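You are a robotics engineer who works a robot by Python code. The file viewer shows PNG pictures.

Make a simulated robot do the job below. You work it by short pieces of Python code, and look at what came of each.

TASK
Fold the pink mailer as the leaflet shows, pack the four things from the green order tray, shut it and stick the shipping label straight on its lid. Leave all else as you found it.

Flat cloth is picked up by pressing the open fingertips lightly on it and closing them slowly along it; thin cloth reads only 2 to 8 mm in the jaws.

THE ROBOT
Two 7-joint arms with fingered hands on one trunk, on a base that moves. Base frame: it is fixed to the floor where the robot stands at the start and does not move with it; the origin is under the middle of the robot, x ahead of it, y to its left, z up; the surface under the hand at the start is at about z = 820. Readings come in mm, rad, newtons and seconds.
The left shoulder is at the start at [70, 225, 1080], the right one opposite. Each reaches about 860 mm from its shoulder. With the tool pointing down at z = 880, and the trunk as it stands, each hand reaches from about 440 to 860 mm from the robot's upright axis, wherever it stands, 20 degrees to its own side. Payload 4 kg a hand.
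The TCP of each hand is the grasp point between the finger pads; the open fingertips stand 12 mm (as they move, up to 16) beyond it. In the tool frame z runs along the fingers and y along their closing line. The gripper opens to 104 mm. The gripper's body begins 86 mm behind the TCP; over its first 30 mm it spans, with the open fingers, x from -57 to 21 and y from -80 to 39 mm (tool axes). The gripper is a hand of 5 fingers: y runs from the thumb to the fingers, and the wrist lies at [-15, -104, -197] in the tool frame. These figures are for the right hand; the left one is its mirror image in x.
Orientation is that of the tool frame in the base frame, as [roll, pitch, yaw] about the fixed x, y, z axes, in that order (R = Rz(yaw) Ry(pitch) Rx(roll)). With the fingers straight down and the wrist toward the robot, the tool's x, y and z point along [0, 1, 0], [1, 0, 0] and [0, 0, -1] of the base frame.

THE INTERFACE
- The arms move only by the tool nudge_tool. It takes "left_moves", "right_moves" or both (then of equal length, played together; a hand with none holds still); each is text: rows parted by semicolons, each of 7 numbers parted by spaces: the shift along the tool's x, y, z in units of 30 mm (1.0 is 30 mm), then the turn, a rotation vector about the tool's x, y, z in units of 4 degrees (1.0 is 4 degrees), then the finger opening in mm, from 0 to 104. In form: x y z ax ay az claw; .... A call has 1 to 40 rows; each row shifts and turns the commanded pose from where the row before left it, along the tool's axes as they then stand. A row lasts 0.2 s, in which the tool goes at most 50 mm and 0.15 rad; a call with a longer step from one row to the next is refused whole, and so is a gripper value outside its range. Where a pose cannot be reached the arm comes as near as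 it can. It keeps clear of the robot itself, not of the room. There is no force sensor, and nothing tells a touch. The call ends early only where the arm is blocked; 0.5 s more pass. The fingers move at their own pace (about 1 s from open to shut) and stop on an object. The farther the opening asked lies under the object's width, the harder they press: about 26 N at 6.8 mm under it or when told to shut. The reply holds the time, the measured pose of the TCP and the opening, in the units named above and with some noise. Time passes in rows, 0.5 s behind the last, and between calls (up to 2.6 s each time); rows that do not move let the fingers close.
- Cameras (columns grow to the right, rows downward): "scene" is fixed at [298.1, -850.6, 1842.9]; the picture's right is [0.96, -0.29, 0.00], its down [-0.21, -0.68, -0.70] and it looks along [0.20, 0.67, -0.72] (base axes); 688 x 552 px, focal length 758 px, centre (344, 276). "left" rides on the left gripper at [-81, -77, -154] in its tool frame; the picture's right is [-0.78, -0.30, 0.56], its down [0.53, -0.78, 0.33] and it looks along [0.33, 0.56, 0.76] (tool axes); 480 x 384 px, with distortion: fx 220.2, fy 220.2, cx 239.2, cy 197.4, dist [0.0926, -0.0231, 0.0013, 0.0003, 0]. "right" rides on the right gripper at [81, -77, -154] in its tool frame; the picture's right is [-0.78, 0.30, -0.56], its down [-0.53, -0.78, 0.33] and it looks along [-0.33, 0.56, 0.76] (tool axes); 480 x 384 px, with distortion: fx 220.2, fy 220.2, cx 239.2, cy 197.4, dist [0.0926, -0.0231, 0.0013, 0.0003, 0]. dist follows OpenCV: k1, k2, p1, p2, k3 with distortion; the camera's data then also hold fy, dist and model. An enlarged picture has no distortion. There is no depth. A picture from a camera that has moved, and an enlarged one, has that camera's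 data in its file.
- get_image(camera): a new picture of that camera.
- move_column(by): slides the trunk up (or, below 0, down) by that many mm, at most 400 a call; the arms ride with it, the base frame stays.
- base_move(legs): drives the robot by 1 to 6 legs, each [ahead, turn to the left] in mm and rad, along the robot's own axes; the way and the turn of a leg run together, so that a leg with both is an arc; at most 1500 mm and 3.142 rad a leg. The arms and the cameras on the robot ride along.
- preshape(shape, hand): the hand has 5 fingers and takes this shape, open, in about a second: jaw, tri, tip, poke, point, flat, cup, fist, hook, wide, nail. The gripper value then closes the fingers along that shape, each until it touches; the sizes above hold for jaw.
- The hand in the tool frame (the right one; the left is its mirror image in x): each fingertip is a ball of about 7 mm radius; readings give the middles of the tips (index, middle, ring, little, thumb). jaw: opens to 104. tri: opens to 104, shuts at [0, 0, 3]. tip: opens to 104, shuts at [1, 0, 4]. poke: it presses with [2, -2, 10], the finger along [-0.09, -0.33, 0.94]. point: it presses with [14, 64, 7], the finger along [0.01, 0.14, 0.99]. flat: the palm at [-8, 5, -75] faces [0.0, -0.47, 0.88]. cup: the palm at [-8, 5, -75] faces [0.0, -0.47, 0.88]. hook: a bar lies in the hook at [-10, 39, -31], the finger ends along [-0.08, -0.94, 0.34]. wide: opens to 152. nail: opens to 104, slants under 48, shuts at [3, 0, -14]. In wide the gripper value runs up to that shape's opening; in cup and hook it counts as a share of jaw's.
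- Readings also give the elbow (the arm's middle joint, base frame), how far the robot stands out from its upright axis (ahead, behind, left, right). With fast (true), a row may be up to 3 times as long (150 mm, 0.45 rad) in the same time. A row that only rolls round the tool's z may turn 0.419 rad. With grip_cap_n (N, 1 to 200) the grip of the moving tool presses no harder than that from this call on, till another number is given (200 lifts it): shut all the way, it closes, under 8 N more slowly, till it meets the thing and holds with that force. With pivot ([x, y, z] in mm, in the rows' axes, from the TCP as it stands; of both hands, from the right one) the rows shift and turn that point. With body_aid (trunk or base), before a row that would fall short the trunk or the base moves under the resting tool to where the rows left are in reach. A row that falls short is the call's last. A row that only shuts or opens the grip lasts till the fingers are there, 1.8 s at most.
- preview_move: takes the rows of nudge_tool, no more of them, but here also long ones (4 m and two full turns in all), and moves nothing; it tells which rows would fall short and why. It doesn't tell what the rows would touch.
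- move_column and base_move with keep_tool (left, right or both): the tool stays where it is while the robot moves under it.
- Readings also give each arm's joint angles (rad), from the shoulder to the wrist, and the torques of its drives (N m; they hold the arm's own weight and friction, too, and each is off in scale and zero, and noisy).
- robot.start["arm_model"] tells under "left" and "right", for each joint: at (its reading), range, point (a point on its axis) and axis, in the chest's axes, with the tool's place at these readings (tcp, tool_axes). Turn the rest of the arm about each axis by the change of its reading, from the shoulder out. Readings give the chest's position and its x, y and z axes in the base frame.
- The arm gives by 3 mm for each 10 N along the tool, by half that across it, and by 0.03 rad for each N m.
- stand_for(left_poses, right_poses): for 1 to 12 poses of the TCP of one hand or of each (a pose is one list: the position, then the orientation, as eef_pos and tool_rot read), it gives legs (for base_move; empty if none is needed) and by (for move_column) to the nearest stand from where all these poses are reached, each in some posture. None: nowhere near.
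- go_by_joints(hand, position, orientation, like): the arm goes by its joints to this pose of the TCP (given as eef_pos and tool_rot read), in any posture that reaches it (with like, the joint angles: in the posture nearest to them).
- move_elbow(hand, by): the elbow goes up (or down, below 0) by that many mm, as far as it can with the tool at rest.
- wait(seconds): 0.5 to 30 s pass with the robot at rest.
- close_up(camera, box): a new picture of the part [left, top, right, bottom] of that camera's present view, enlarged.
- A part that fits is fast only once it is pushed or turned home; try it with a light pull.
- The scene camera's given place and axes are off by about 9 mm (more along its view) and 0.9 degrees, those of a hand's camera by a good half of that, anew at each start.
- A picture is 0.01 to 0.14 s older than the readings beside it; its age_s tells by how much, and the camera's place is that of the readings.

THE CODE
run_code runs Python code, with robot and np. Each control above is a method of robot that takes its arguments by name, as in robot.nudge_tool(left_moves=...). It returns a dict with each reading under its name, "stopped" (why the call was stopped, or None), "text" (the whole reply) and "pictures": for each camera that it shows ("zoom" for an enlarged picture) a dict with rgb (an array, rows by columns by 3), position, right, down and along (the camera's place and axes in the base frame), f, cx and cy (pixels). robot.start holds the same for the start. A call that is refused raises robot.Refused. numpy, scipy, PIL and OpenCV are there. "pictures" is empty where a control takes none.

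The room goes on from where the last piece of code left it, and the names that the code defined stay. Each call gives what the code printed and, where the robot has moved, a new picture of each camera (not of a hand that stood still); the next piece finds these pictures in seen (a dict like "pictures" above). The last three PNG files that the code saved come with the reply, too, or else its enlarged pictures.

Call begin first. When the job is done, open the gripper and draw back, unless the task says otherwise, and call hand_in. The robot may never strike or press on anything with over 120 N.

Request:
begin()

```text
The code runs in /workdir/runs/start0.
clock: 0.0
left_eef_pos: [421.3, 201.7, 1062.3]
left_tool_rot: [-3.14, -0.002, 1.569]
left_opening: 103.7
left_shape: jaw
left_fingertips: [[-6.1, 57.7, 3.2], [10.7, 58.4, 4.4], [27.8, 60.7, 0.1], [43.7, 57.2, -18.9], [0.0, -59.8, 1.8]]
left_joint angles: [1.506, 0.874, -0.763, 2.276, 1.363, -2.011, 1.175]
left_joint torques: [12.62, 0.78, 4.58, -2.0, -0.64, 0.2, 0.05]
left_elbow: [293.4, 467.6, 1080.9]
right_eef_pos: [499.7, -240.8, 1046.4]
right_tool_rot: [3.141, 0.0, 1.57]
right_opening: 103.2
right_shape: jaw
right_fingertips: [[6.2, 57.6, 3.3], [-10.8, 58.4, 4.0], [-28.2, 59.2, 0.2], [-43.3, 56.9, -19.1], [0.1, -59.3, 2.9]]
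right_joint angles: [1.251, 0.791, -0.557, 2.056, 1.077, -2.011, 0.819]
right_joint torques: [14.47, 1.64, 4.93, 0.67, -0.4, 0.72, 0.05]
right_elbow: [301.8, -451.3, 1022.4]
trunk travel left (down, up): [-575.0, 365.0]
robot x, y, heading: [-0.4, -1.9, 0.0]
stands out: [575.0, 270.0, 546.0, 533.0]
chest position: [1.3, -0.6, 1081.7]
chest axes: [[1.0, 0.0, -0.0002], [0.0, 1.0, 0.0], [0.0002, 0.0, 1.0]]
at 0 s; pictures: scene, right, left
```

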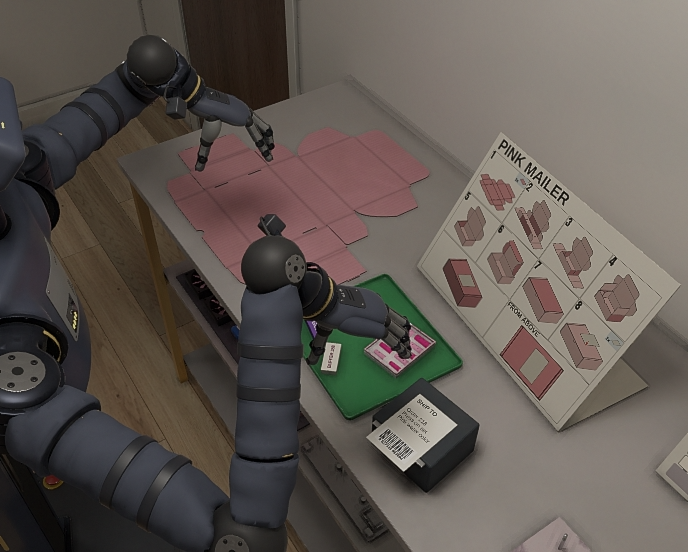

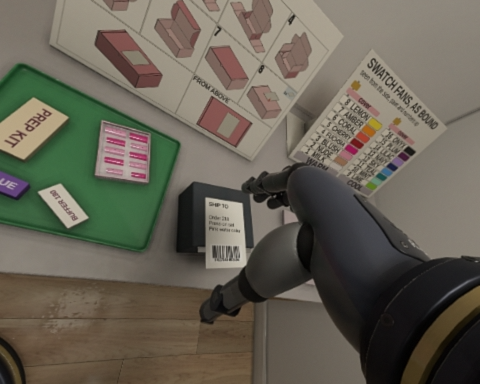

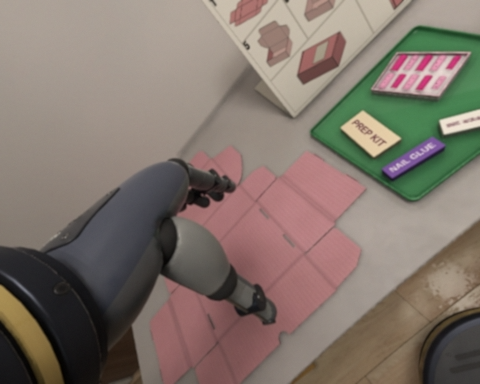

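```python
from PIL import Image
import json
def save(p,name):
    Image.fromarray(p['rgb']).save(name)
r=robot.close_up(camera='scene',box=[410,120,688,440]); save(r['pictures']['zoom'],'a.png'); print(r['text'])
r=robot.close_up(camera='scene',box=[150,100,450,340]); save(r['pictures']['zoom'],'b.png')
r=robot.close_up(camera='scene',box=[280,260,500,500]); save(r['pictures']['zoom'],'c.png')
print({k:v for k,v in r['pictures']['zoom'].items() if k!='rgb'}, r['pictures']['zoom']['rgb'].shape)
print(robot.start.keys()); print(robot.start['arm_model'])
```

```text
1.73 times; it has an f, cx and cy of its own
{'position': array([ 298.1, -850.6, 1842.9]), 'right': array([ 0.9568, -0.2908,  0.    ]), 'down': array([-0.208 , -0.6842, -0.699 ]), 'along': array([ 0.2033,  0.6688, -0.7151]), 'f': 1744.1, 'cx': 238.2, 'cy': 36.8, 'age_s': 0.07} (552, 688, 3)
dict_keys(['stopped', 'text', 'clock', 'left_eef_pos', 'left_tool_rot', 'left_opening', 'left_shape', 'left_fingertips', 'left_joint angles', 'left_joint torques', 'left_elbow', 'right_eef_pos', 'right_tool_rot', 'right_opening', 'right_shape', 'right_fingertips', 'right_joint angles', 'right_joint torques', 'right_elbow', 'trunk travel left (down, up)', 'robot x, y, heading', 'stands out', 'chest position', 'chest axes', 'pictures', 'arm_model'])
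{'left': {'at': [1.50674, 0.87493, -0.76271, 2.27573, 1.36293, -2.0101, 1.17373], 'range': [[-1.15192, 2.96706], [-0.40143, 2.56563], [-2.56563, 2.56563], [0.03491, 2.51327], [-2.86234, 2.86234], [-2.00713, 2.00713], [-3.00197, 3.00197]], 'point': [[69.8, 155.0, 0.1], [69.8, 225.0, 0.1], [133.2, 301.0, -4.0], [292.5, 469.4, 0.3], [312.0, 392.5, 63.2], [317.0, 216.6, 179.2], [350.1, 216.6, 135.3]], 'axis': [[0.0, -1.0, 0.0], [0.0638, 0.0, 0.998], [-0.6398, -0.7675, 0.0409], [0.5096, -0.4635, -0.7249], [-0.0235, 0.8347, -0.5502], [-0.7364, -0.3867, -0.5551], [-0.6019, 0.0, 0.7985]], 'slides': [False, False, False, False, False, False, False], 'tcp': [421.4, 201.6, -18.0], 'tool_axes': [[-0.0001, 1.0, 0.0], [1.0, 0.0001, 0.0001], [0.0001, 0.0, -1.0]]}, 'right': {'at': [1.2521, 0.79046, -0.55693, 2.05635, 1.07687, -2.0101, 0.81821], 'range': [[-1.15192, 2.96706], [-0.40143, 2.56563], [-2.56563, 2.56563], [0.03491, 2.51327], [-2.86234, 2.86234], [-2.00713, 2.00713], [-3.00197, 3.00197]], 'point': [[69.8, -155.0, 0.1], [69.8, -225.0, 0.1], [136.0, -295.4, -21.7], [302.8, -452.1, -58.8], [344.1, -395.7, 14.3], [394.4, -256.4, 164.4], [427.5, -256.4, 120.4]], 'axis': [[0.0, -1.0, 0.0], [-0.3131, 0.0, -0.9497], [0.6681, -0.7107, -0.2203], [-0.4075, -0.5972, 0.6909], [0.2388, 0.6605, 0.7118], [0.5829, -0.6838, 0.439], [0.6014, -0.0002, -0.7989]], 'slides': [False, False, False, False, False, False, False], 'tcp': [498.8, -241.5, -32.9], 'tool_axes': [[0.0004, 1.0, 0.0], [1.0, -0.0004, -0.0005], [-0.0005, 0.0, -1.0]]}}
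at 0 s; pictures: a.png, b.png, c.png
```

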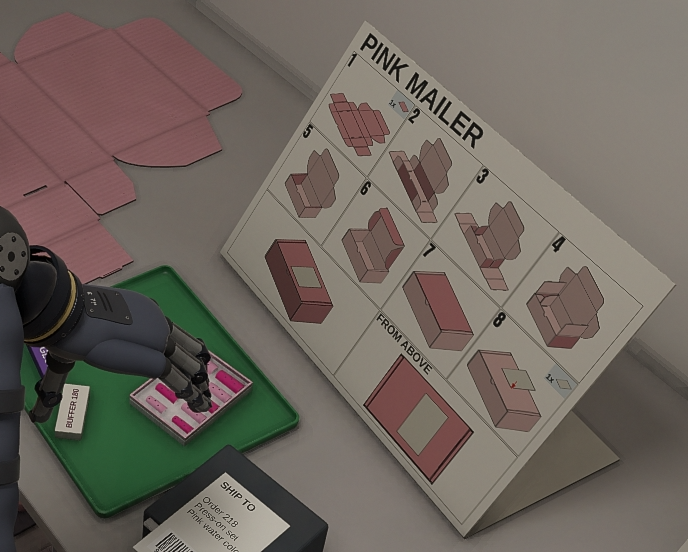

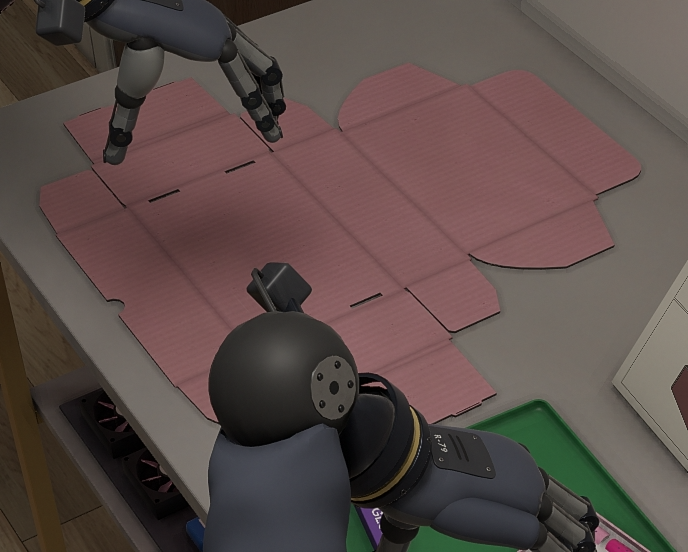

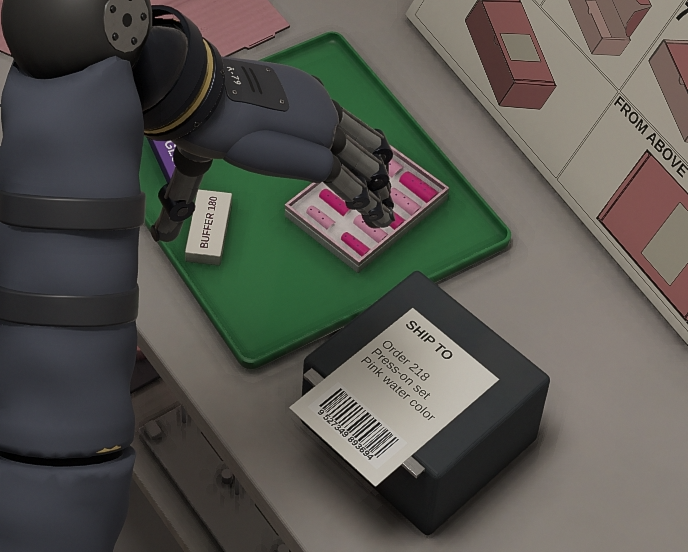

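```python
r=robot.close_up(camera='scene',box=[465,150,580,260]); save(r['pictures']['zoom'],'a.png'); print(r['text'])
r=robot.close_up(camera='scene',box=[540,220,655,335]); save(r['pictures']['zoom'],'b.png')
r=robot.close_up(camera='scene',box=[435,200,550,320]); save(r['pictures']['zoom'],'c.png')
```

```text
5.02 times; it has an f, cx and cy of its own
at 0 s; pictures: a.png, b.png, c.png
```

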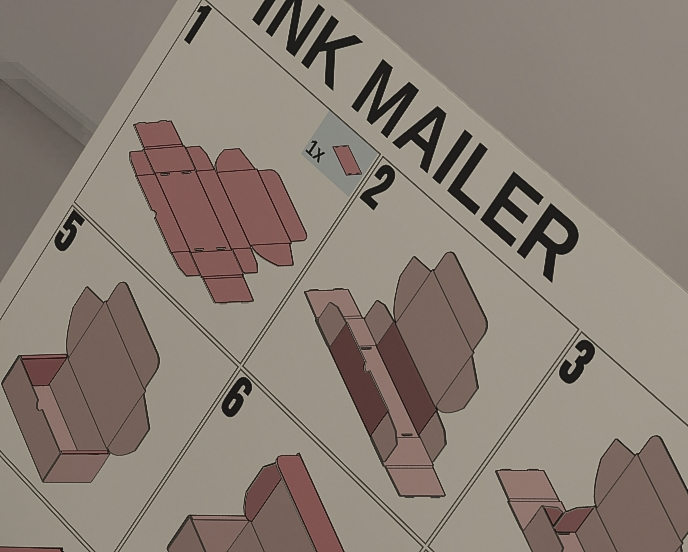

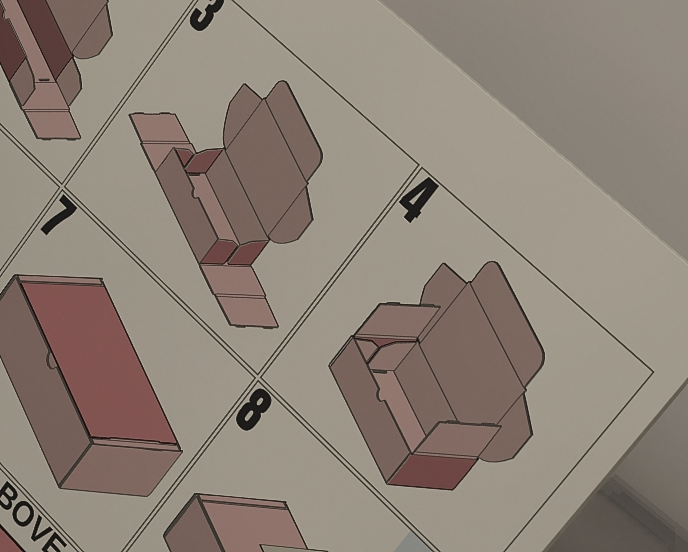

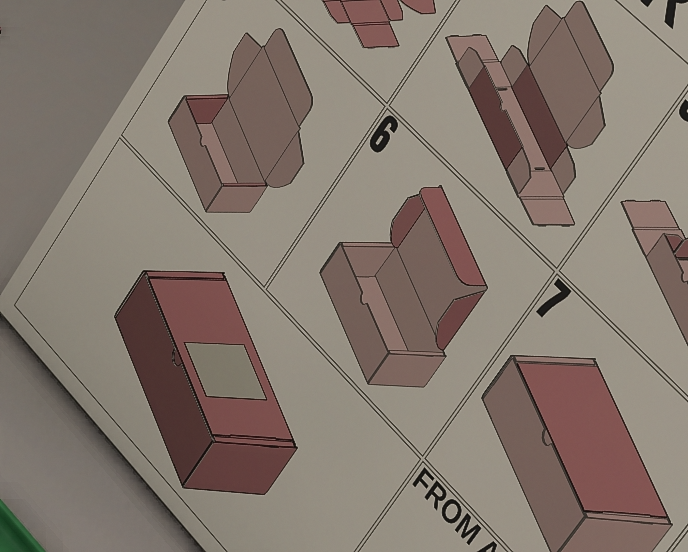

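```python
r=robot.close_up(camera='scene',box=[510,265,635,380]); save(r['pictures']['zoom'],'a.png'); print(r['text'])
r=robot.close_up(camera='scene',box=[480,295,600,415]); save(r['pictures']['zoom'],'b.png')
r=robot.close_up(camera='right',box=[80,0,330,160]); save(r['pictures']['zoom'],'c.png')
```

```text
4.80 times; it has an f, cx and cy of its own
at 0 s; pictures: a.png, b.png, c.png
```

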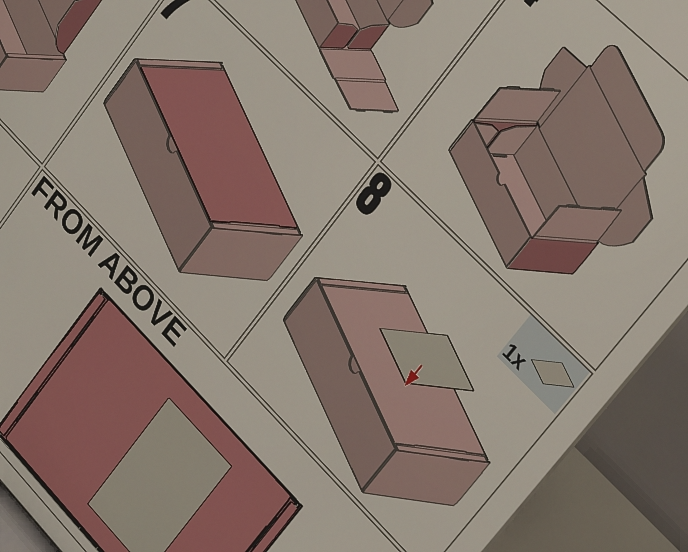

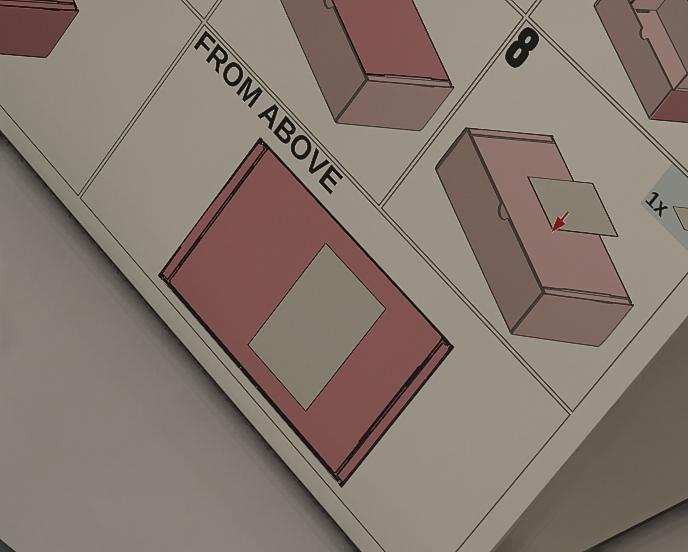

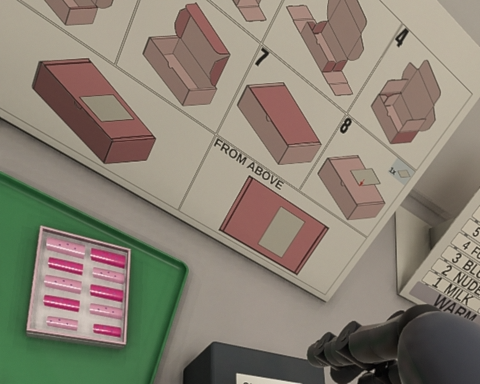

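```python
import cv2
from scipy.spatial.transform import Rotation as Rot, Slerp
from PIL import ImageDraw
np.set_printoptions(precision=1,suppress=True,linewidth=160)
def proj(p,X):
    X=np.asarray(X,float); d=X-np.asarray(p['position'])
    x=d@np.asarray(p['right']); y=d@np.asarray(p['down']); z=d@np.asarray(p['along'])
    x=x/z;y=y/z
    if 'dist' in p and p['dist'] is not None:
        k1,k2,p1,p2,k3=p['dist']; r2=x*x+y*y; s=1+k1*r2+k2*r2*r2+k3*r2**3
        x,y=x*s+2*p1*x*y+p2*(r2+2*x*x), y*s+p1*(r2+2*y*y)+2*p2*x*y
        bad=(r2>3.0)
    else: bad=np.zeros_like(z,bool)
    u=p['f']*x+p['cx']; v=p.get('fy',p['f'])*y+p['cy']
    u=np.where((z>1)&~bad,u,-1e4)
    return np.stack([u,v],-1)
def ray(p,u,v):
    x=(u-p['cx'])/p['f']; y=(v-p['cy'])/p.get('fy',p['f'])
    if 'dist' in p and p['dist'] is not None:
        q=cv2.undistortPoints(np.array([[[x,y]]],float),np.eye(3),np.array(p['dist'],float))[0,0]; x,y=q
    d=x*np.asarray(p['right'])+y*np.asarray(p['down'])+np.asarray(p['along'])
    return np.asarray(p['position'],float),d/np.linalg.norm(d)
def onz(p,u,v,z):
    o,d=ray(p,u,v); return o+d*(z-o[2])/d[2]
def tri(*obs):
    A=np.zeros((3,3));b=np.zeros(3);L=[]
    for p,u,v in obs:
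        o,d=ray(p,u,v);M=np.eye(3)-np.outer(d,d);A+=M;b+=M@o;L.append((o,M))
    X=np.linalg.solve(A,b)
    return X,[round(float(np.linalg.norm(M@(X-o))),1) for o,M in L]
def ortho(p,x0,x1,y0,y1,z,s=1.5,grid=50,name=None):
    # image: up = +x, left = +y
    H=int((x1-x0)*s);W=int((y1-y0)*s)
    yy,xx=np.meshgrid(y1-(np.arange(W)+.5)/s,x1-(np.arange(H)+.5)/s)
    uv=proj(p,np.stack([xx,yy,np.full_like(xx,z)],-1)).astype(np.float32)
    im=cv2.remap(p['rgb'],uv[...,0],uv[...,1],cv2.INTER_CUBIC)
    if grid:
        I=Image.fromarray(im);D=ImageDraw.Draw(I)
        for x in range(int(np.ceil(x0/grid))*grid,int(x1)+1,grid):
            for y in range(int(np.ceil(y0/grid))*grid,int(y1)+1,grid):
                u=(y1-y)*s;v=(x1-x)*s
                D.line([u-3,v,u+3,v],fill=(0,255,255));D.line([u,v-3,u,v+3],fill=(0,255,255))
            D.text((2,(x1-x)*s-5),str(x),fill=(255,255,0))
        for y in range(int(np.ceil(y0/grid))*grid,int(y1)+1,grid):
            D.text(((y1-y)*s-8,2),str(y),fill=(255,255,0))
        im=np.array(I)
    if name: Image.fromarray(im).save(name)
    return im
P0=robot.start['pictures']
for k in P0: print(k,{a:b for a,b in P0[k].items() if a!='rgb'})
ortho(P0['scene'],250,950,-550,550,820,s=1.0,name='a.png')
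ortho(P0['left'],250,950,-550,550,820,s=1.0,name='b.png')
ortho(P0['right'],250,950,-550,550,820,s=1.0,name='c.png')
```

```text
scene {'position': array([ 298.1, -850.6, 1842.9]), 'right': array([ 1. , -0.3,  0. ]), 'down': array([-0.2, -0.7, -0.7]), 'along': array([ 0.2,  0.7, -0.7]), 'f': 758.3, 'cx': 344.0, 'cy': 276.0, 'age_s': 0.07}
right {'position': array([ 422. , -159.1, 1201.1]), 'right': array([ 0.3, -0.8,  0.6]), 'down': array([-0.8, -0.5, -0.3]), 'along': array([ 0.6, -0.3, -0.8]), 'f': 220.2, 'cx': 239.2, 'cy': 197.4, 'fy': 220.2, 'dist': array([ 0.1, -0. ,  0. ,  0. ,  0. ]), 'model': 'radial', 'age_s': 0.027}
left {'position': array([ 344.9,  120.5, 1215.6]), 'right': array([-0.3, -0.8, -0.6]), 'down': array([-0.8,  0.5, -0.3]), 'along': array([ 0.6,  0.3, -0.8]), 'f': 220.2, 'cx': 239.2, 'cy': 197.4, 'fy': 220.2, 'dist': array([ 0.1, -0. ,  0. ,  0. ,  0. ]), 'model': 'radial', 'age_s': 0.032}
at 0 s; pictures: a.png, b.png, c.png
```

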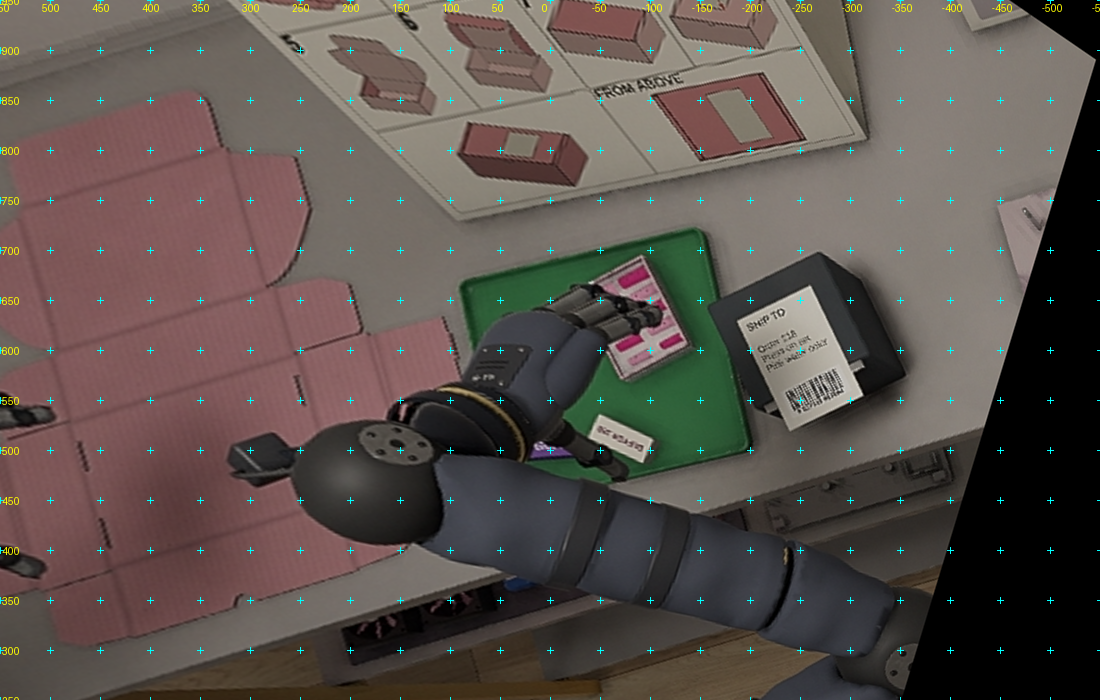

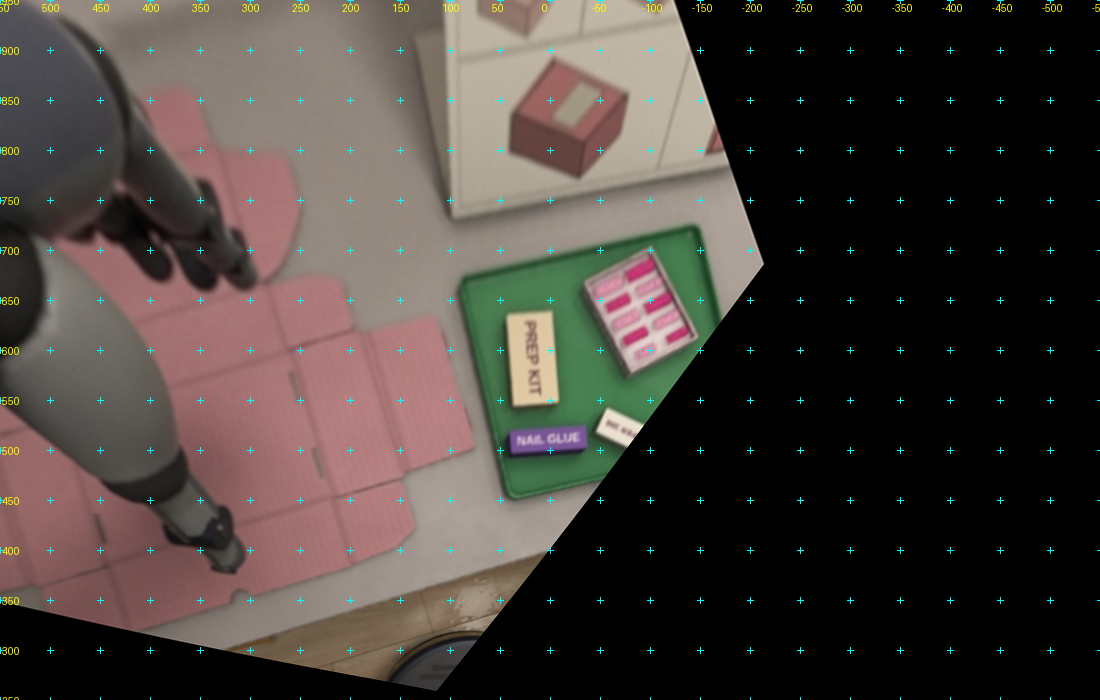

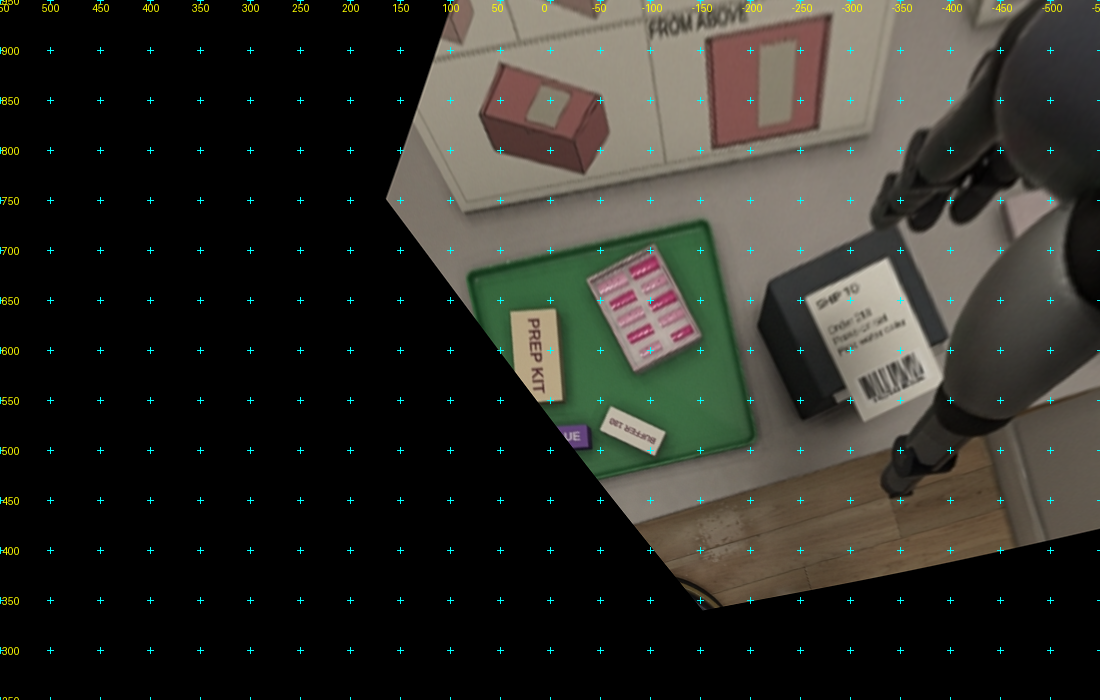

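```python
np.set_printoptions(precision=3,suppress=True,linewidth=160)
TH=np.radians(15.8)
RT=Rot.from_euler('z',TH).as_matrix()   # table frame -> base frame
tgt=RT@np.array([25,205,0.])
ang=np.arctan2(tgt[1]+1.9,tgt[0]); d=np.hypot(tgt[0],tgt[1]+1.9)
print(tgt,ang,d)
r=robot.base_move(legs=[[0,float(ang)],[float(d),0],[0,float(TH-ang)]])
print(r['text'])
```

```text
[-31.762 204.062   0.   ] 1.7238041416520054 208.3963637888823
clock: 9.2
left_eef_pos: [314.7, 515.5, 1062.6]
left_tool_rot: [3.141, -0.001, 1.856]
left_opening: 103.7
left_shape: jaw
left_fingertips: [[-6.1, 57.7, 3.2], [10.7, 58.4, 4.4], [27.8, 60.7, 0.1], [43.7, 57.2, -18.9], [0.0, -59.8, 1.8]]
left_joint angles: [1.508, 0.874, -0.761, 2.276, 1.365, -2.012, 1.175]
left_joint torques: [12.1, 0.91, 4.48, -2.11, -0.66, 0.19, 0.0]
left_elbow: [117.0, 736.4, 1081.3]
right_eef_pos: [514.5, 111.7, 1046.3]
right_tool_rot: [-3.141, -0.002, 1.855]
right_opening: 103.2
right_shape: jaw
right_fingertips: [[6.2, 57.6, 3.3], [-10.8, 58.4, 4.0], [-28.2, 59.2, 0.2], [-43.3, 56.9, -19.1], [0.1, -59.3, 2.9]]
right_joint angles: [1.251, 0.792, -0.555, 2.058, 1.077, -2.011, 0.819]
right_joint torques: [14.11, 1.22, 4.82, 0.88, -0.45, 0.74, 0.05]
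right_elbow: [385.3, -146.6, 1021.9]
trunk travel left (down, up): [-575.0, 365.0]
robot x, y, heading: [-29.4, 205.7, 0.289]
stands out: [575.0, 270.0, 545.0, 533.0]
chest position: [-32.3, 203.8, 1080.1]
chest axes: [[0.9594, 0.2822, -0.0001], [-0.2822, 0.9594, 0.0003], [0.0002, -0.0003, 1.0]]
at 9 s; pictures: scene, right, left
```

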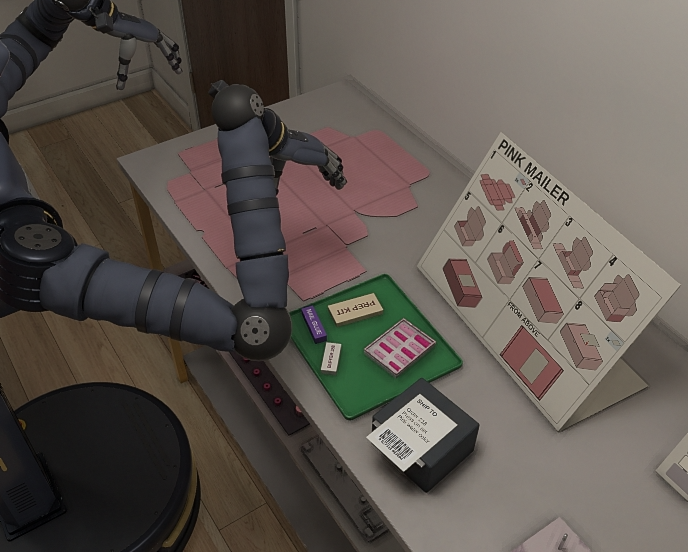

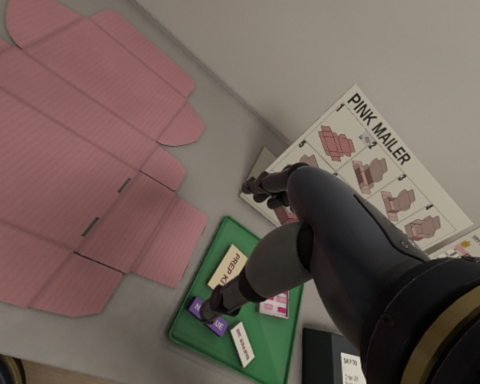

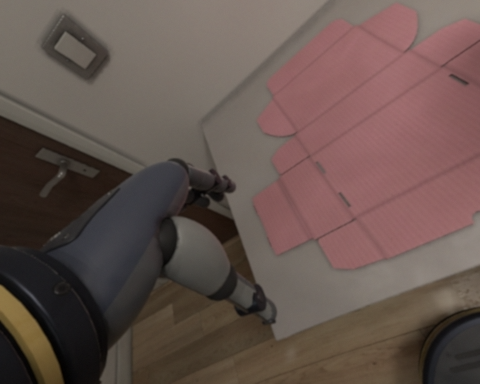

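```python
O=RT@np.array([0,205.,0])
def toW(X): return (np.asarray(X,float)-O)@RT
def toB(X): return np.asarray(X,float)@RT.T+O
def camW(p):
    q=dict(p); q['position']=toW(p['position'])
    for k in('right','down','along'): q[k]=np.asarray(p[k])@RT
    return q
def pic(c): return camW(robot.get_image(camera=c)['pictures'][c])
def zoom(c,box,name=None):
    p=camW(robot.close_up(camera=c,box=[int(b) for b in box])['pictures']['zoom'])
    if name: save(p,name)
    return p
S1={k:camW(v) for k,v in seen.items()}
ortho(S1['scene'],350,980,-400,400,820,s=1.3,name='a.png')
ortho(S1['left'],350,980,-400,400,820,s=1.3,name='b.png')
ortho(S1['right'],350,980,-400,400,820,s=1.3,name='c.png')
print({k:v['position'] for k,v in S1.items()})
```

```text
{'scene': array([   55.236, -1104.629,  1842.9  ]), 'right': array([ 448.224, -156.926, 1201.3  ]), 'left': array([ 366.484,  123.11 , 1215.5  ])}
at 9 s; pictures: a.png, b.png, c.png
```

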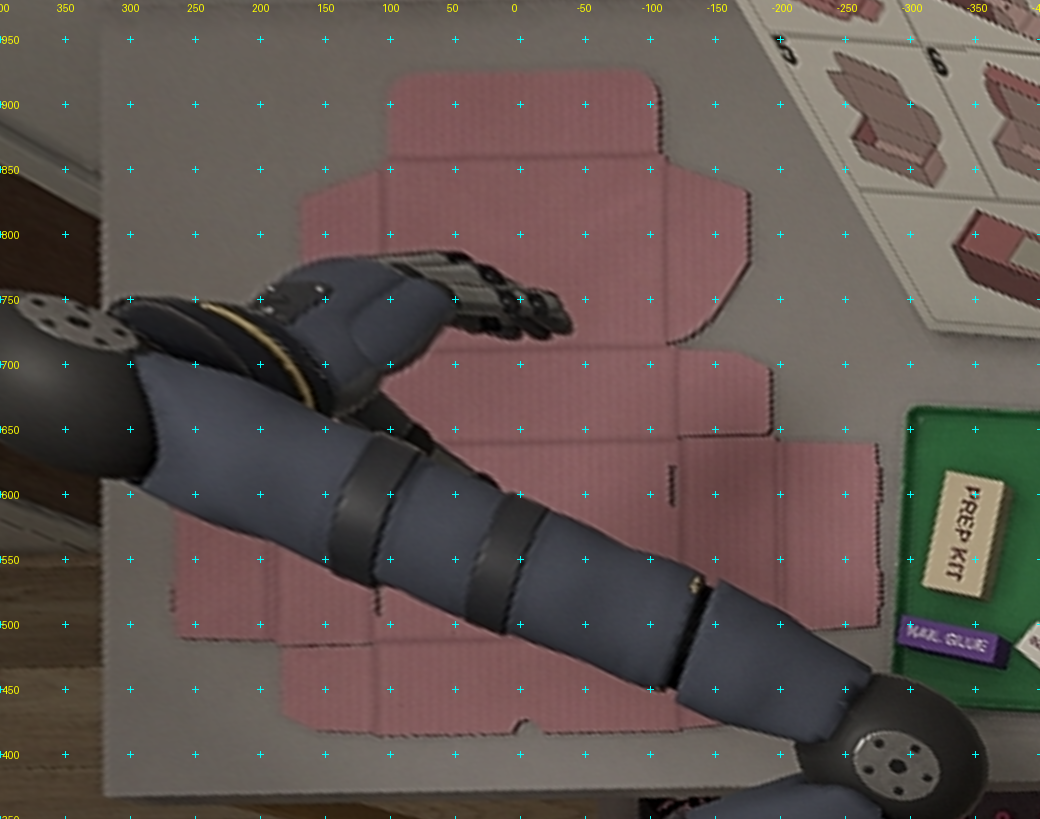

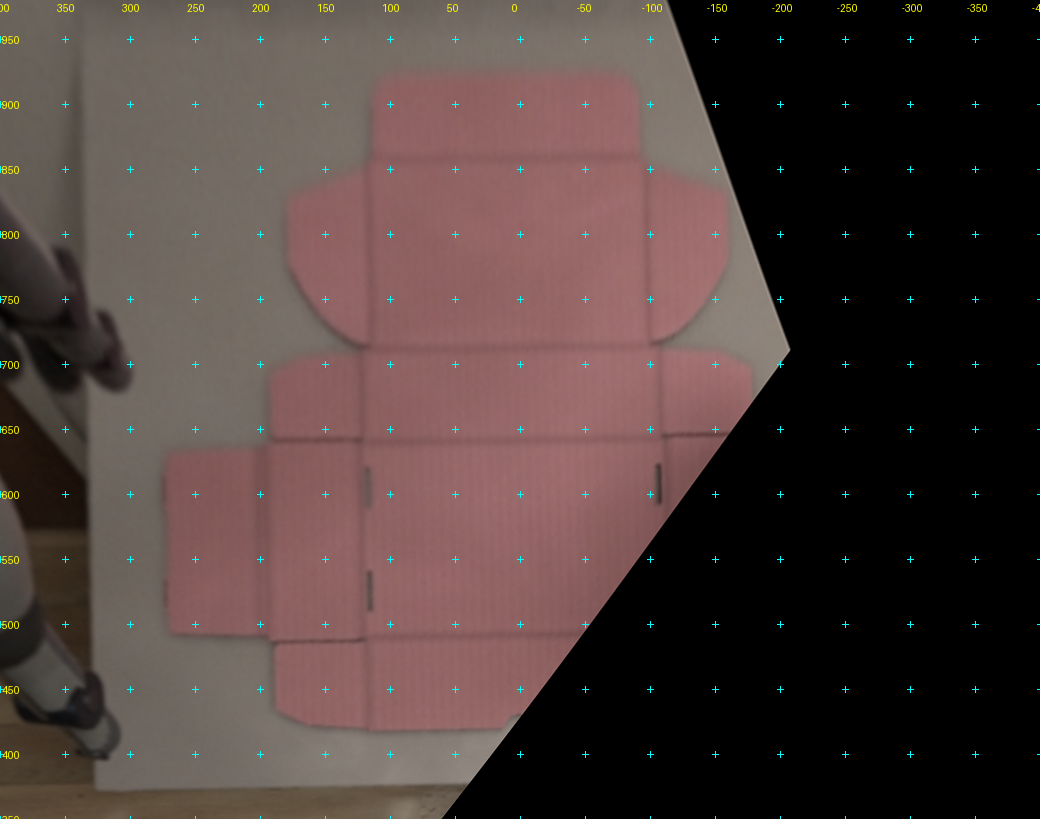

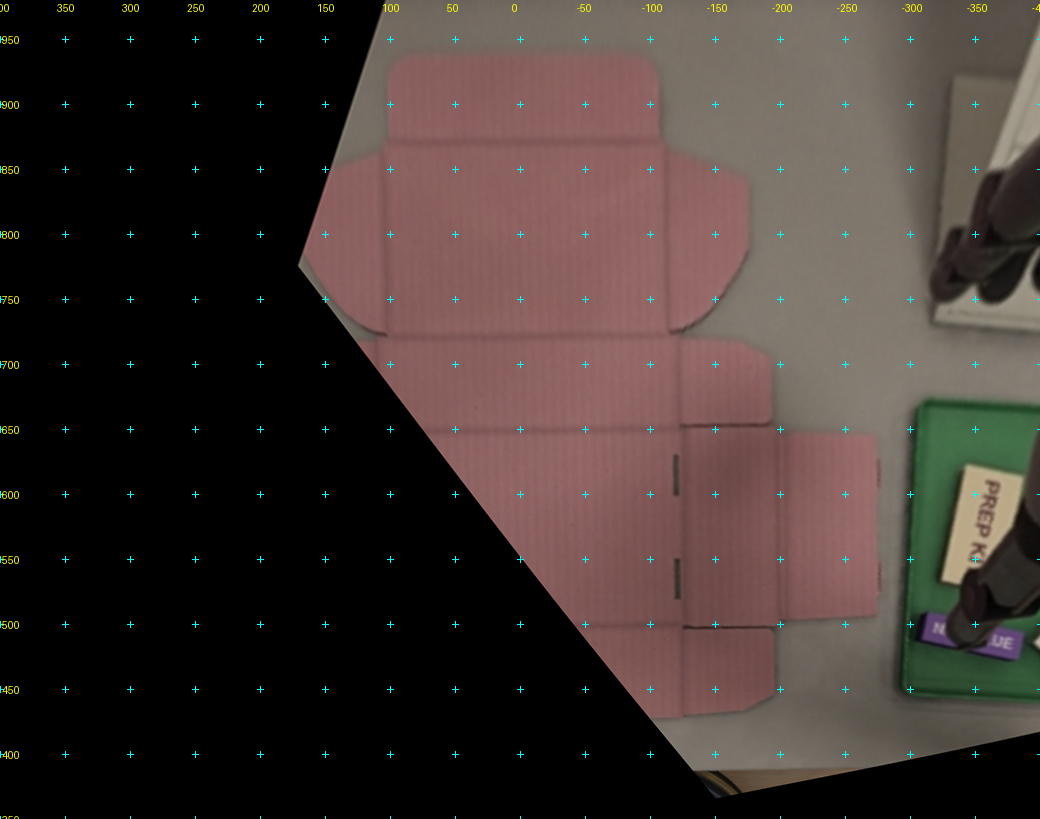

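```python
R0=np.array([[0,1,0],[1,0,0],[0,0,-1.]])
def Rx(a): return Rot.from_euler('x',a,degrees=True).as_matrix()
def Ry(a): return Rot.from_euler('y',a,degrees=True).as_matrix()
def Rz(a): return Rot.from_euler('z',a,degrees=True).as_matrix()
LAST=dict(r)
CMD={}; GRIP={'left':104.,'right':104.}
def meas(h,r=None):
    r=r or LAST
    return toW(r[h+'_eef_pos']), RT.T@Rot.from_euler('xyz',r[h+'_tool_rot']).as_matrix()
def upd(r):
    for k,v in r.items():
        if k!='pictures': LAST[k]=v
    return r
def sync(h=None,n=1):
    for hh in ([h] if h else ['left','right']): CMD[hh]=meas(hh)
sync()
def angd(A,B): return np.degrees(Rot.from_matrix(A.T@B).magnitude())
def tips(h):
    p,R=meas(h); return p+np.array(LAST[h+'_fingertips'])@R.T
def seg_n(a,b,vmax,wmax):
    return max(1,int(np.ceil(np.linalg.norm(b[0]-a[0])/vmax-1e-6)),int(np.ceil(angd(a[1],b[1])/wmax-1e-6)))
def interp(a,b,n):
    rv=Rot.from_matrix(a[1].T@b[1]).as_rotvec()
    return [(a[0]+(b[0]-a[0])*i/n, a[1]@Rot.from_rotvec(rv*i/n).as_matrix(), a[2]+(b[2]-a[2])*i/n) for i in range(1,n+1)]
def norm_wp(h,wps,start):
    out=[];cur=start
    for w in wps:
        if w is None: w=(None,)
        w=list(w)+[None]*(3-len(w))
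        cur=(cur[0] if w[0] is None else np.array(w[0],float), cur[1] if w[1] is None else np.array(w[1]), cur[2] if w[2] is None else float(w[2]))
        out.append(cur)
    return out
def plan(L=None,R=None,v=25,w=6):
    W={h:x for h,x in(('left',L),('right',R)) if x is not None}
    st={h:(CMD[h][0],CMD[h][1],GRIP[h]) for h in W}
    W={h:norm_wp(h,W[h],st[h]) for h in W}
    m=max(len(x) for x in W.values())
    for h in W: W[h]=W[h]+[W[h][-1]]*(m-len(W[h]))
    T={h:[st[h]] for h in W}
    for i in range(m):
        n=max(seg_n(T[h][-1],W[h][i],v,w) for h in W)
        for h in W: T[h]+=interp(T[h][-1],W[h][i],n)
    return T
def rowtxt(T):
    rows=[]
    for a,b in zip(T[:-1],T[1:]):
        d=a[1].T@(b[0]-a[0])/30; rv=np.degrees(Rot.from_matrix(a[1].T@b[1]).as_rotvec())/4
        rows.append(' '.join('%.4f'%x for x in list(d)+list(rv))+' %.1f'%b[2])
    return '; '.join(rows)
def extra(r):
    keys=('clock','left_','right_','trunk travel','robot x','stands out','chest')
    return [l for l in r['text'].split('\n') if not l.startswith(keys)]
def status(hs=('left','right')):
    for h in hs:
        p,R=meas(h)
        print(h,'pos',p.round(1),'err',(p-CMD[h][0]).round(1),'ang %.1f'%angd(R,CMD[h][1]),'open',LAST[h+'_opening'],LAST[h+'_shape'],'q',np.round(LAST[h+'_joint angles'],2))
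def go(L=None,R=None,v=25,w=6,quiet=False,**kw):
    T=plan(L,R,v,w); N=len(next(iter(T.values())))-1
    i=0
    while i<N:
        j=min(N,i+40)
        r=upd(robot.nudge_tool(**{h+'_moves':rowtxt(T[h][i:j+1]) for h in T},**kw))
        for h in T: CMD[h]=(T[h][j][0],T[h][j][1]); GRIP[h]=T[h][j][2]
        e=extra(r)
        if e: print('NOTE',e)
        if r['stopped']:
            print('STOPPED',r['stopped']); status(T.keys())
            for h in T: sync(h)
            return False
        i=j
    if not quiet: status(T.keys())
    return True
def prev(L=None,R=None):
    T=plan(L,R,v=150,w=30)
    r=robot.preview_move(**{h+'_moves':rowtxt(T[h]) for h in T})
    return r['text']
def shape(h,s):
    r=upd(robot.preshape(shape=s,hand=h)); GRIP[h]=152. if s=='wide' else 104.
    print(h,s,r[h+'_opening'],r[h+'_fingertips'],extra(r))
print(meas('left'),meas('right'))
print(prev(L=[([520,200,1000],R0)],R=[([520,-200,1000],R0)]))
go(L=[([520,200,1000],R0)],R=[([520,-200,1000],R0)])
print(LAST['text'])
```

```text
(array([ 443.17 ,  205.337, 1062.6  ]), array([[-0.009,  1.   ,  0.001],
       [ 1.   ,  0.009,  0.001],
       [ 0.001,  0.001, -1.   ]])) (array([ 525.475, -237.608, 1046.3  ]), array([[-0.008,  1.   , -0.001],
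       [ 1.   ,  0.008,  0.002],
       [ 0.002, -0.001, -1.   ]]))
every row is in reach
left fingertips at the last pose, as now bent (base frame): [[447.0, 542.0, 997.0], [443.0, 559.0, 996.0], [440.0, 575.0, 1000.0], [433.0, 589.0, 1019.0], [333.0, 516.0, 998.0]]
right fingertips at the last pose, as now bent (base frame): [[553.0, 169.0, 997.0], [558.0, 153.0, 996.0], [563.0, 137.0, 1000.0], [565.0, 122.0, 1019.0], [442.0, 131.0, 998.0]]
NOTE ["left joints allow a turn about the tool's z of: [3.665, -2.443]", "right joints allow a turn about the tool's z of: [2.269, -3.665]"]
left pos [520.5 200.8 998.4] err [ 0.5  0.8 -1.6] ang 0.2 open 103.7 jaw q [ 1.44  0.9  -1.01  2.14  1.14 -1.72  1.06]
right pos [ 518.4 -200.9 1000.7] err [-1.6 -0.9  0.7] ang 0.2 open 103.6 jaw q [ 1.32  0.87 -0.86  2.16  1.1  -1.82  1.03]
clock: 10.6
left_eef_pos: [390.3, 532.2, 998.4]
left_tool_rot: [3.14, 0.002, 1.845]
left_opening: 103.7
left_shape: jaw
left_fingertips: [[-6.1, 57.7, 3.2], [10.7, 58.4, 4.4], [27.8, 60.7, 0.1], [43.7, 57.2, -18.9], [0.0, -59.8, 1.8]]
left_joint angles: [1.435, 0.899, -1.012, 2.14, 1.136, -1.723, 1.063]
left_joint torques: [14.41, 1.56, 5.94, -0.48, -0.73, 0.33, 0.02]
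left_elbow: [110.5, 742.2, 1063.3]
right_eef_pos: [497.7, 145.1, 1000.7]
right_tool_rot: [-3.139, 0.003, 1.846]
right_opening: 103.6
right_shape: jaw
right_fingertips: [[6.2, 57.6, 3.3], [-10.8, 58.4, 4.0], [-28.2, 59.2, 0.2], [-43.3, 56.9, -19.1], [0.1, -59.3, 2.9]]
right_joint angles: [1.325, 0.874, -0.862, 2.157, 1.096, -1.82, 1.03]
right_joint torques: [13.51, 0.99, 6.2, 0.16, -0.46, 0.6, 0.01]
right_elbow: [376.0, -164.0, 1040.5]
left joints allow a turn about the tool's z of: [3.665, -2.443]
right joints allow a turn about the tool's z of: [2.269, -3.665]
trunk travel left (down, up): [-575.0, 365.0]
robot x, y, heading: [-29.4, 205.7, 0.289]
stands out: [574.0, 270.0, 547.0, 545.0]
chest position: [-33.3, 203.8, 1082.7]
chest axes: [[0.9593, 0.2823, 0.0001], [-0.2823, 0.9593, 0.0001], [0.0, -0.0001, 1.0]]
at 11 s; pictures: scene, right, left
```

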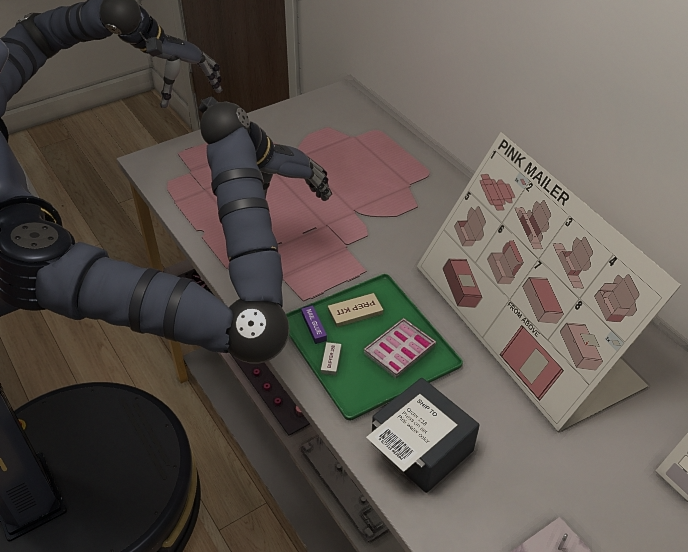

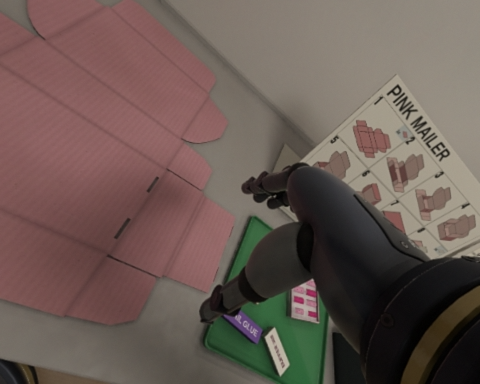

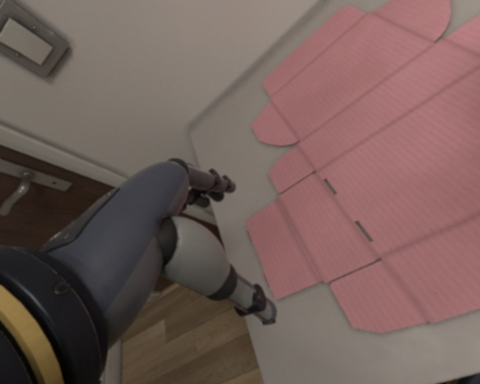

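```python
def extra(r):
    keys=('clock','left_','right_','trunk travel','robot x','stands out','chest','left joints allow','right joints allow')
    return [l for l in r['text'].split('\n') if l and not l.startswith(keys)]
VIEWS=[]
def grab(h):
    r=robot.get_image(camera=h); p=camW(r['pictures'][h]); p['hand']=h
    p['tp'],p['tR']=meas(h)
    VIEWS.append(p); return p
grab('left');grab('right')
poses=[([560,-150,960],Rz(40)@R0),([650,-130,1020],Rz(70)@R0),([640,-150,950],Rz(10)@R0),([480,-150,960],Rz(25)@Ry(-25)@R0),([560,-180,1080],Rz(35)@Rx(20)@R0)]
M=np.diag([1,-1,1.])
def mir(p,R): return np.array(p)*[1,-1,1], M@R@np.diag([-1,1,1.])
for p,R in poses:
    print(prev(L=[mir(p,R)],R=[(p,R)]).split('\n')[0])
```

```text
every row is in reach
every row is in reach
every row is in reach
right hand would fall short: row 2 (row 2: joint 4 at its end (1 is at the shoulder); short by 7.0 mm and 0.052 rad; the last pose is in reach with the trunk moved by -50.0 mm; with body_aid the robot looks for a place from which the rows are in reach)
every row is in reach
at 11 s; pictures: scene
```

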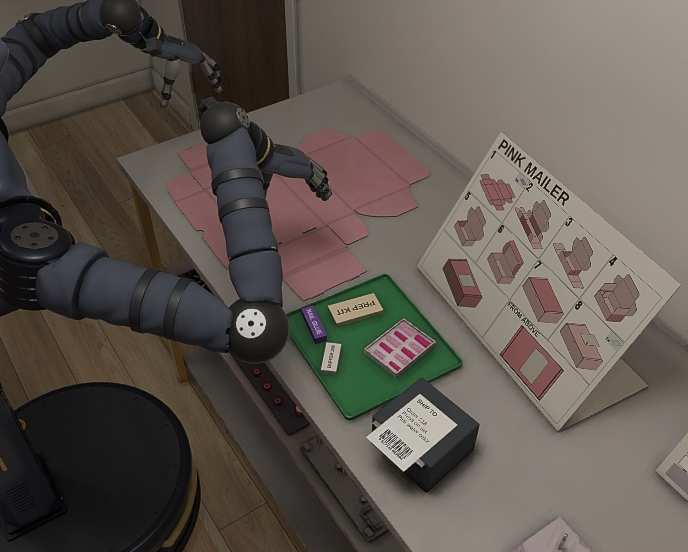

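```python
poses[3]=([540,-170,960],Rz(25)@Ry(-20)@R0)
for p,R in poses:
    ok=go(L=[mir(p,R)],R=[(p,R)],v=35,w=7)
    upd(robot.wait(seconds=0.5))
    grab('left');grab('right')
def sheet(ims,cols,name):
    h=max(i.shape[0] for i in ims);w=max(i.shape[1] for i in ims)
    rows=(len(ims)+cols-1)//cols
    S=np.zeros((h*rows,w*cols,3),np.uint8)
    for k,i in enumerate(ims): S[(k//cols)*h:(k//cols)*h+i.shape[0],(k%cols)*w:(k%cols)*w+i.shape[1]]=i
    Image.fromarray(S).save(name)
sheet([ortho(v,360,960,-420,340,822,s=0.6,grid=100) for v in VIEWS],4,'a.png')
```

```text
left pos [560.1 150.4 959.6] err [ 0.1  0.4 -0.4] ang 0.2 open 103.7 jaw q [ 1.31  0.82 -1.    1.9   1.33 -1.37  0.29]
right pos [ 558.8 -149.   960.6] err [-1.2  1.   0.6] ang 0.1 open 103.6 jaw q [ 1.21  0.8  -0.86  1.93  1.28 -1.45  0.28]
left pos [ 650.6  130.4 1021.5] err [0.6 0.4 1.5] ang 0.3 open 103.7 jaw q [ 1.5   0.49 -0.96  1.18  1.63 -1.54 -0.55]
right pos [ 650.3 -127.8 1019.4] err [ 0.3  2.2 -0.6] ang 0.6 open 103.6 jaw q [ 1.44  0.48 -0.85  1.2   1.55 -1.6  -0.54]
left pos [640.  152.2 950. ] err [ 0.   2.2 -0. ] ang 0.2 open 103.7 jaw q [ 1.42  0.66 -1.16  1.69  1.03 -1.44  0.76]
right pos [ 639.5 -147.6  948.8] err [-0.5  2.4 -1.2] ang 0.6 open 103.6 jaw q [ 1.31  0.65 -1.01  1.72  0.96 -1.52  0.72]
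left pos [538.5 170.9 957.7] err [-1.5  0.9 -2.3] ang 0.1 open 103.7 jaw q [ 1.19  1.1  -1.03  2.27  0.92 -1.05  0.77]
right pos [ 537.5 -169.7  960.1] err [-2.5  0.3  0.1] ang 0.2 open 103.6 jaw q [ 1.03  1.09 -0.84  2.3   0.91 -1.13  0.72]
left pos [ 562.4  180.  1078.6] err [ 2.4  0.  -1.4] ang 0.3 open 103.7 jaw q [ 1.56  0.84 -0.96  1.6   1.77 -1.47  0.3 ]
right pos [ 558.7 -181.8 1081. ] err [-1.3 -1.8  1. ] ang 0.3 open 103.6 jaw q [ 1.46  0.83 -0.79  1.62  1.7  -1.56  0.32]
at 23 s; pictures: scene, right, left, a.png
```

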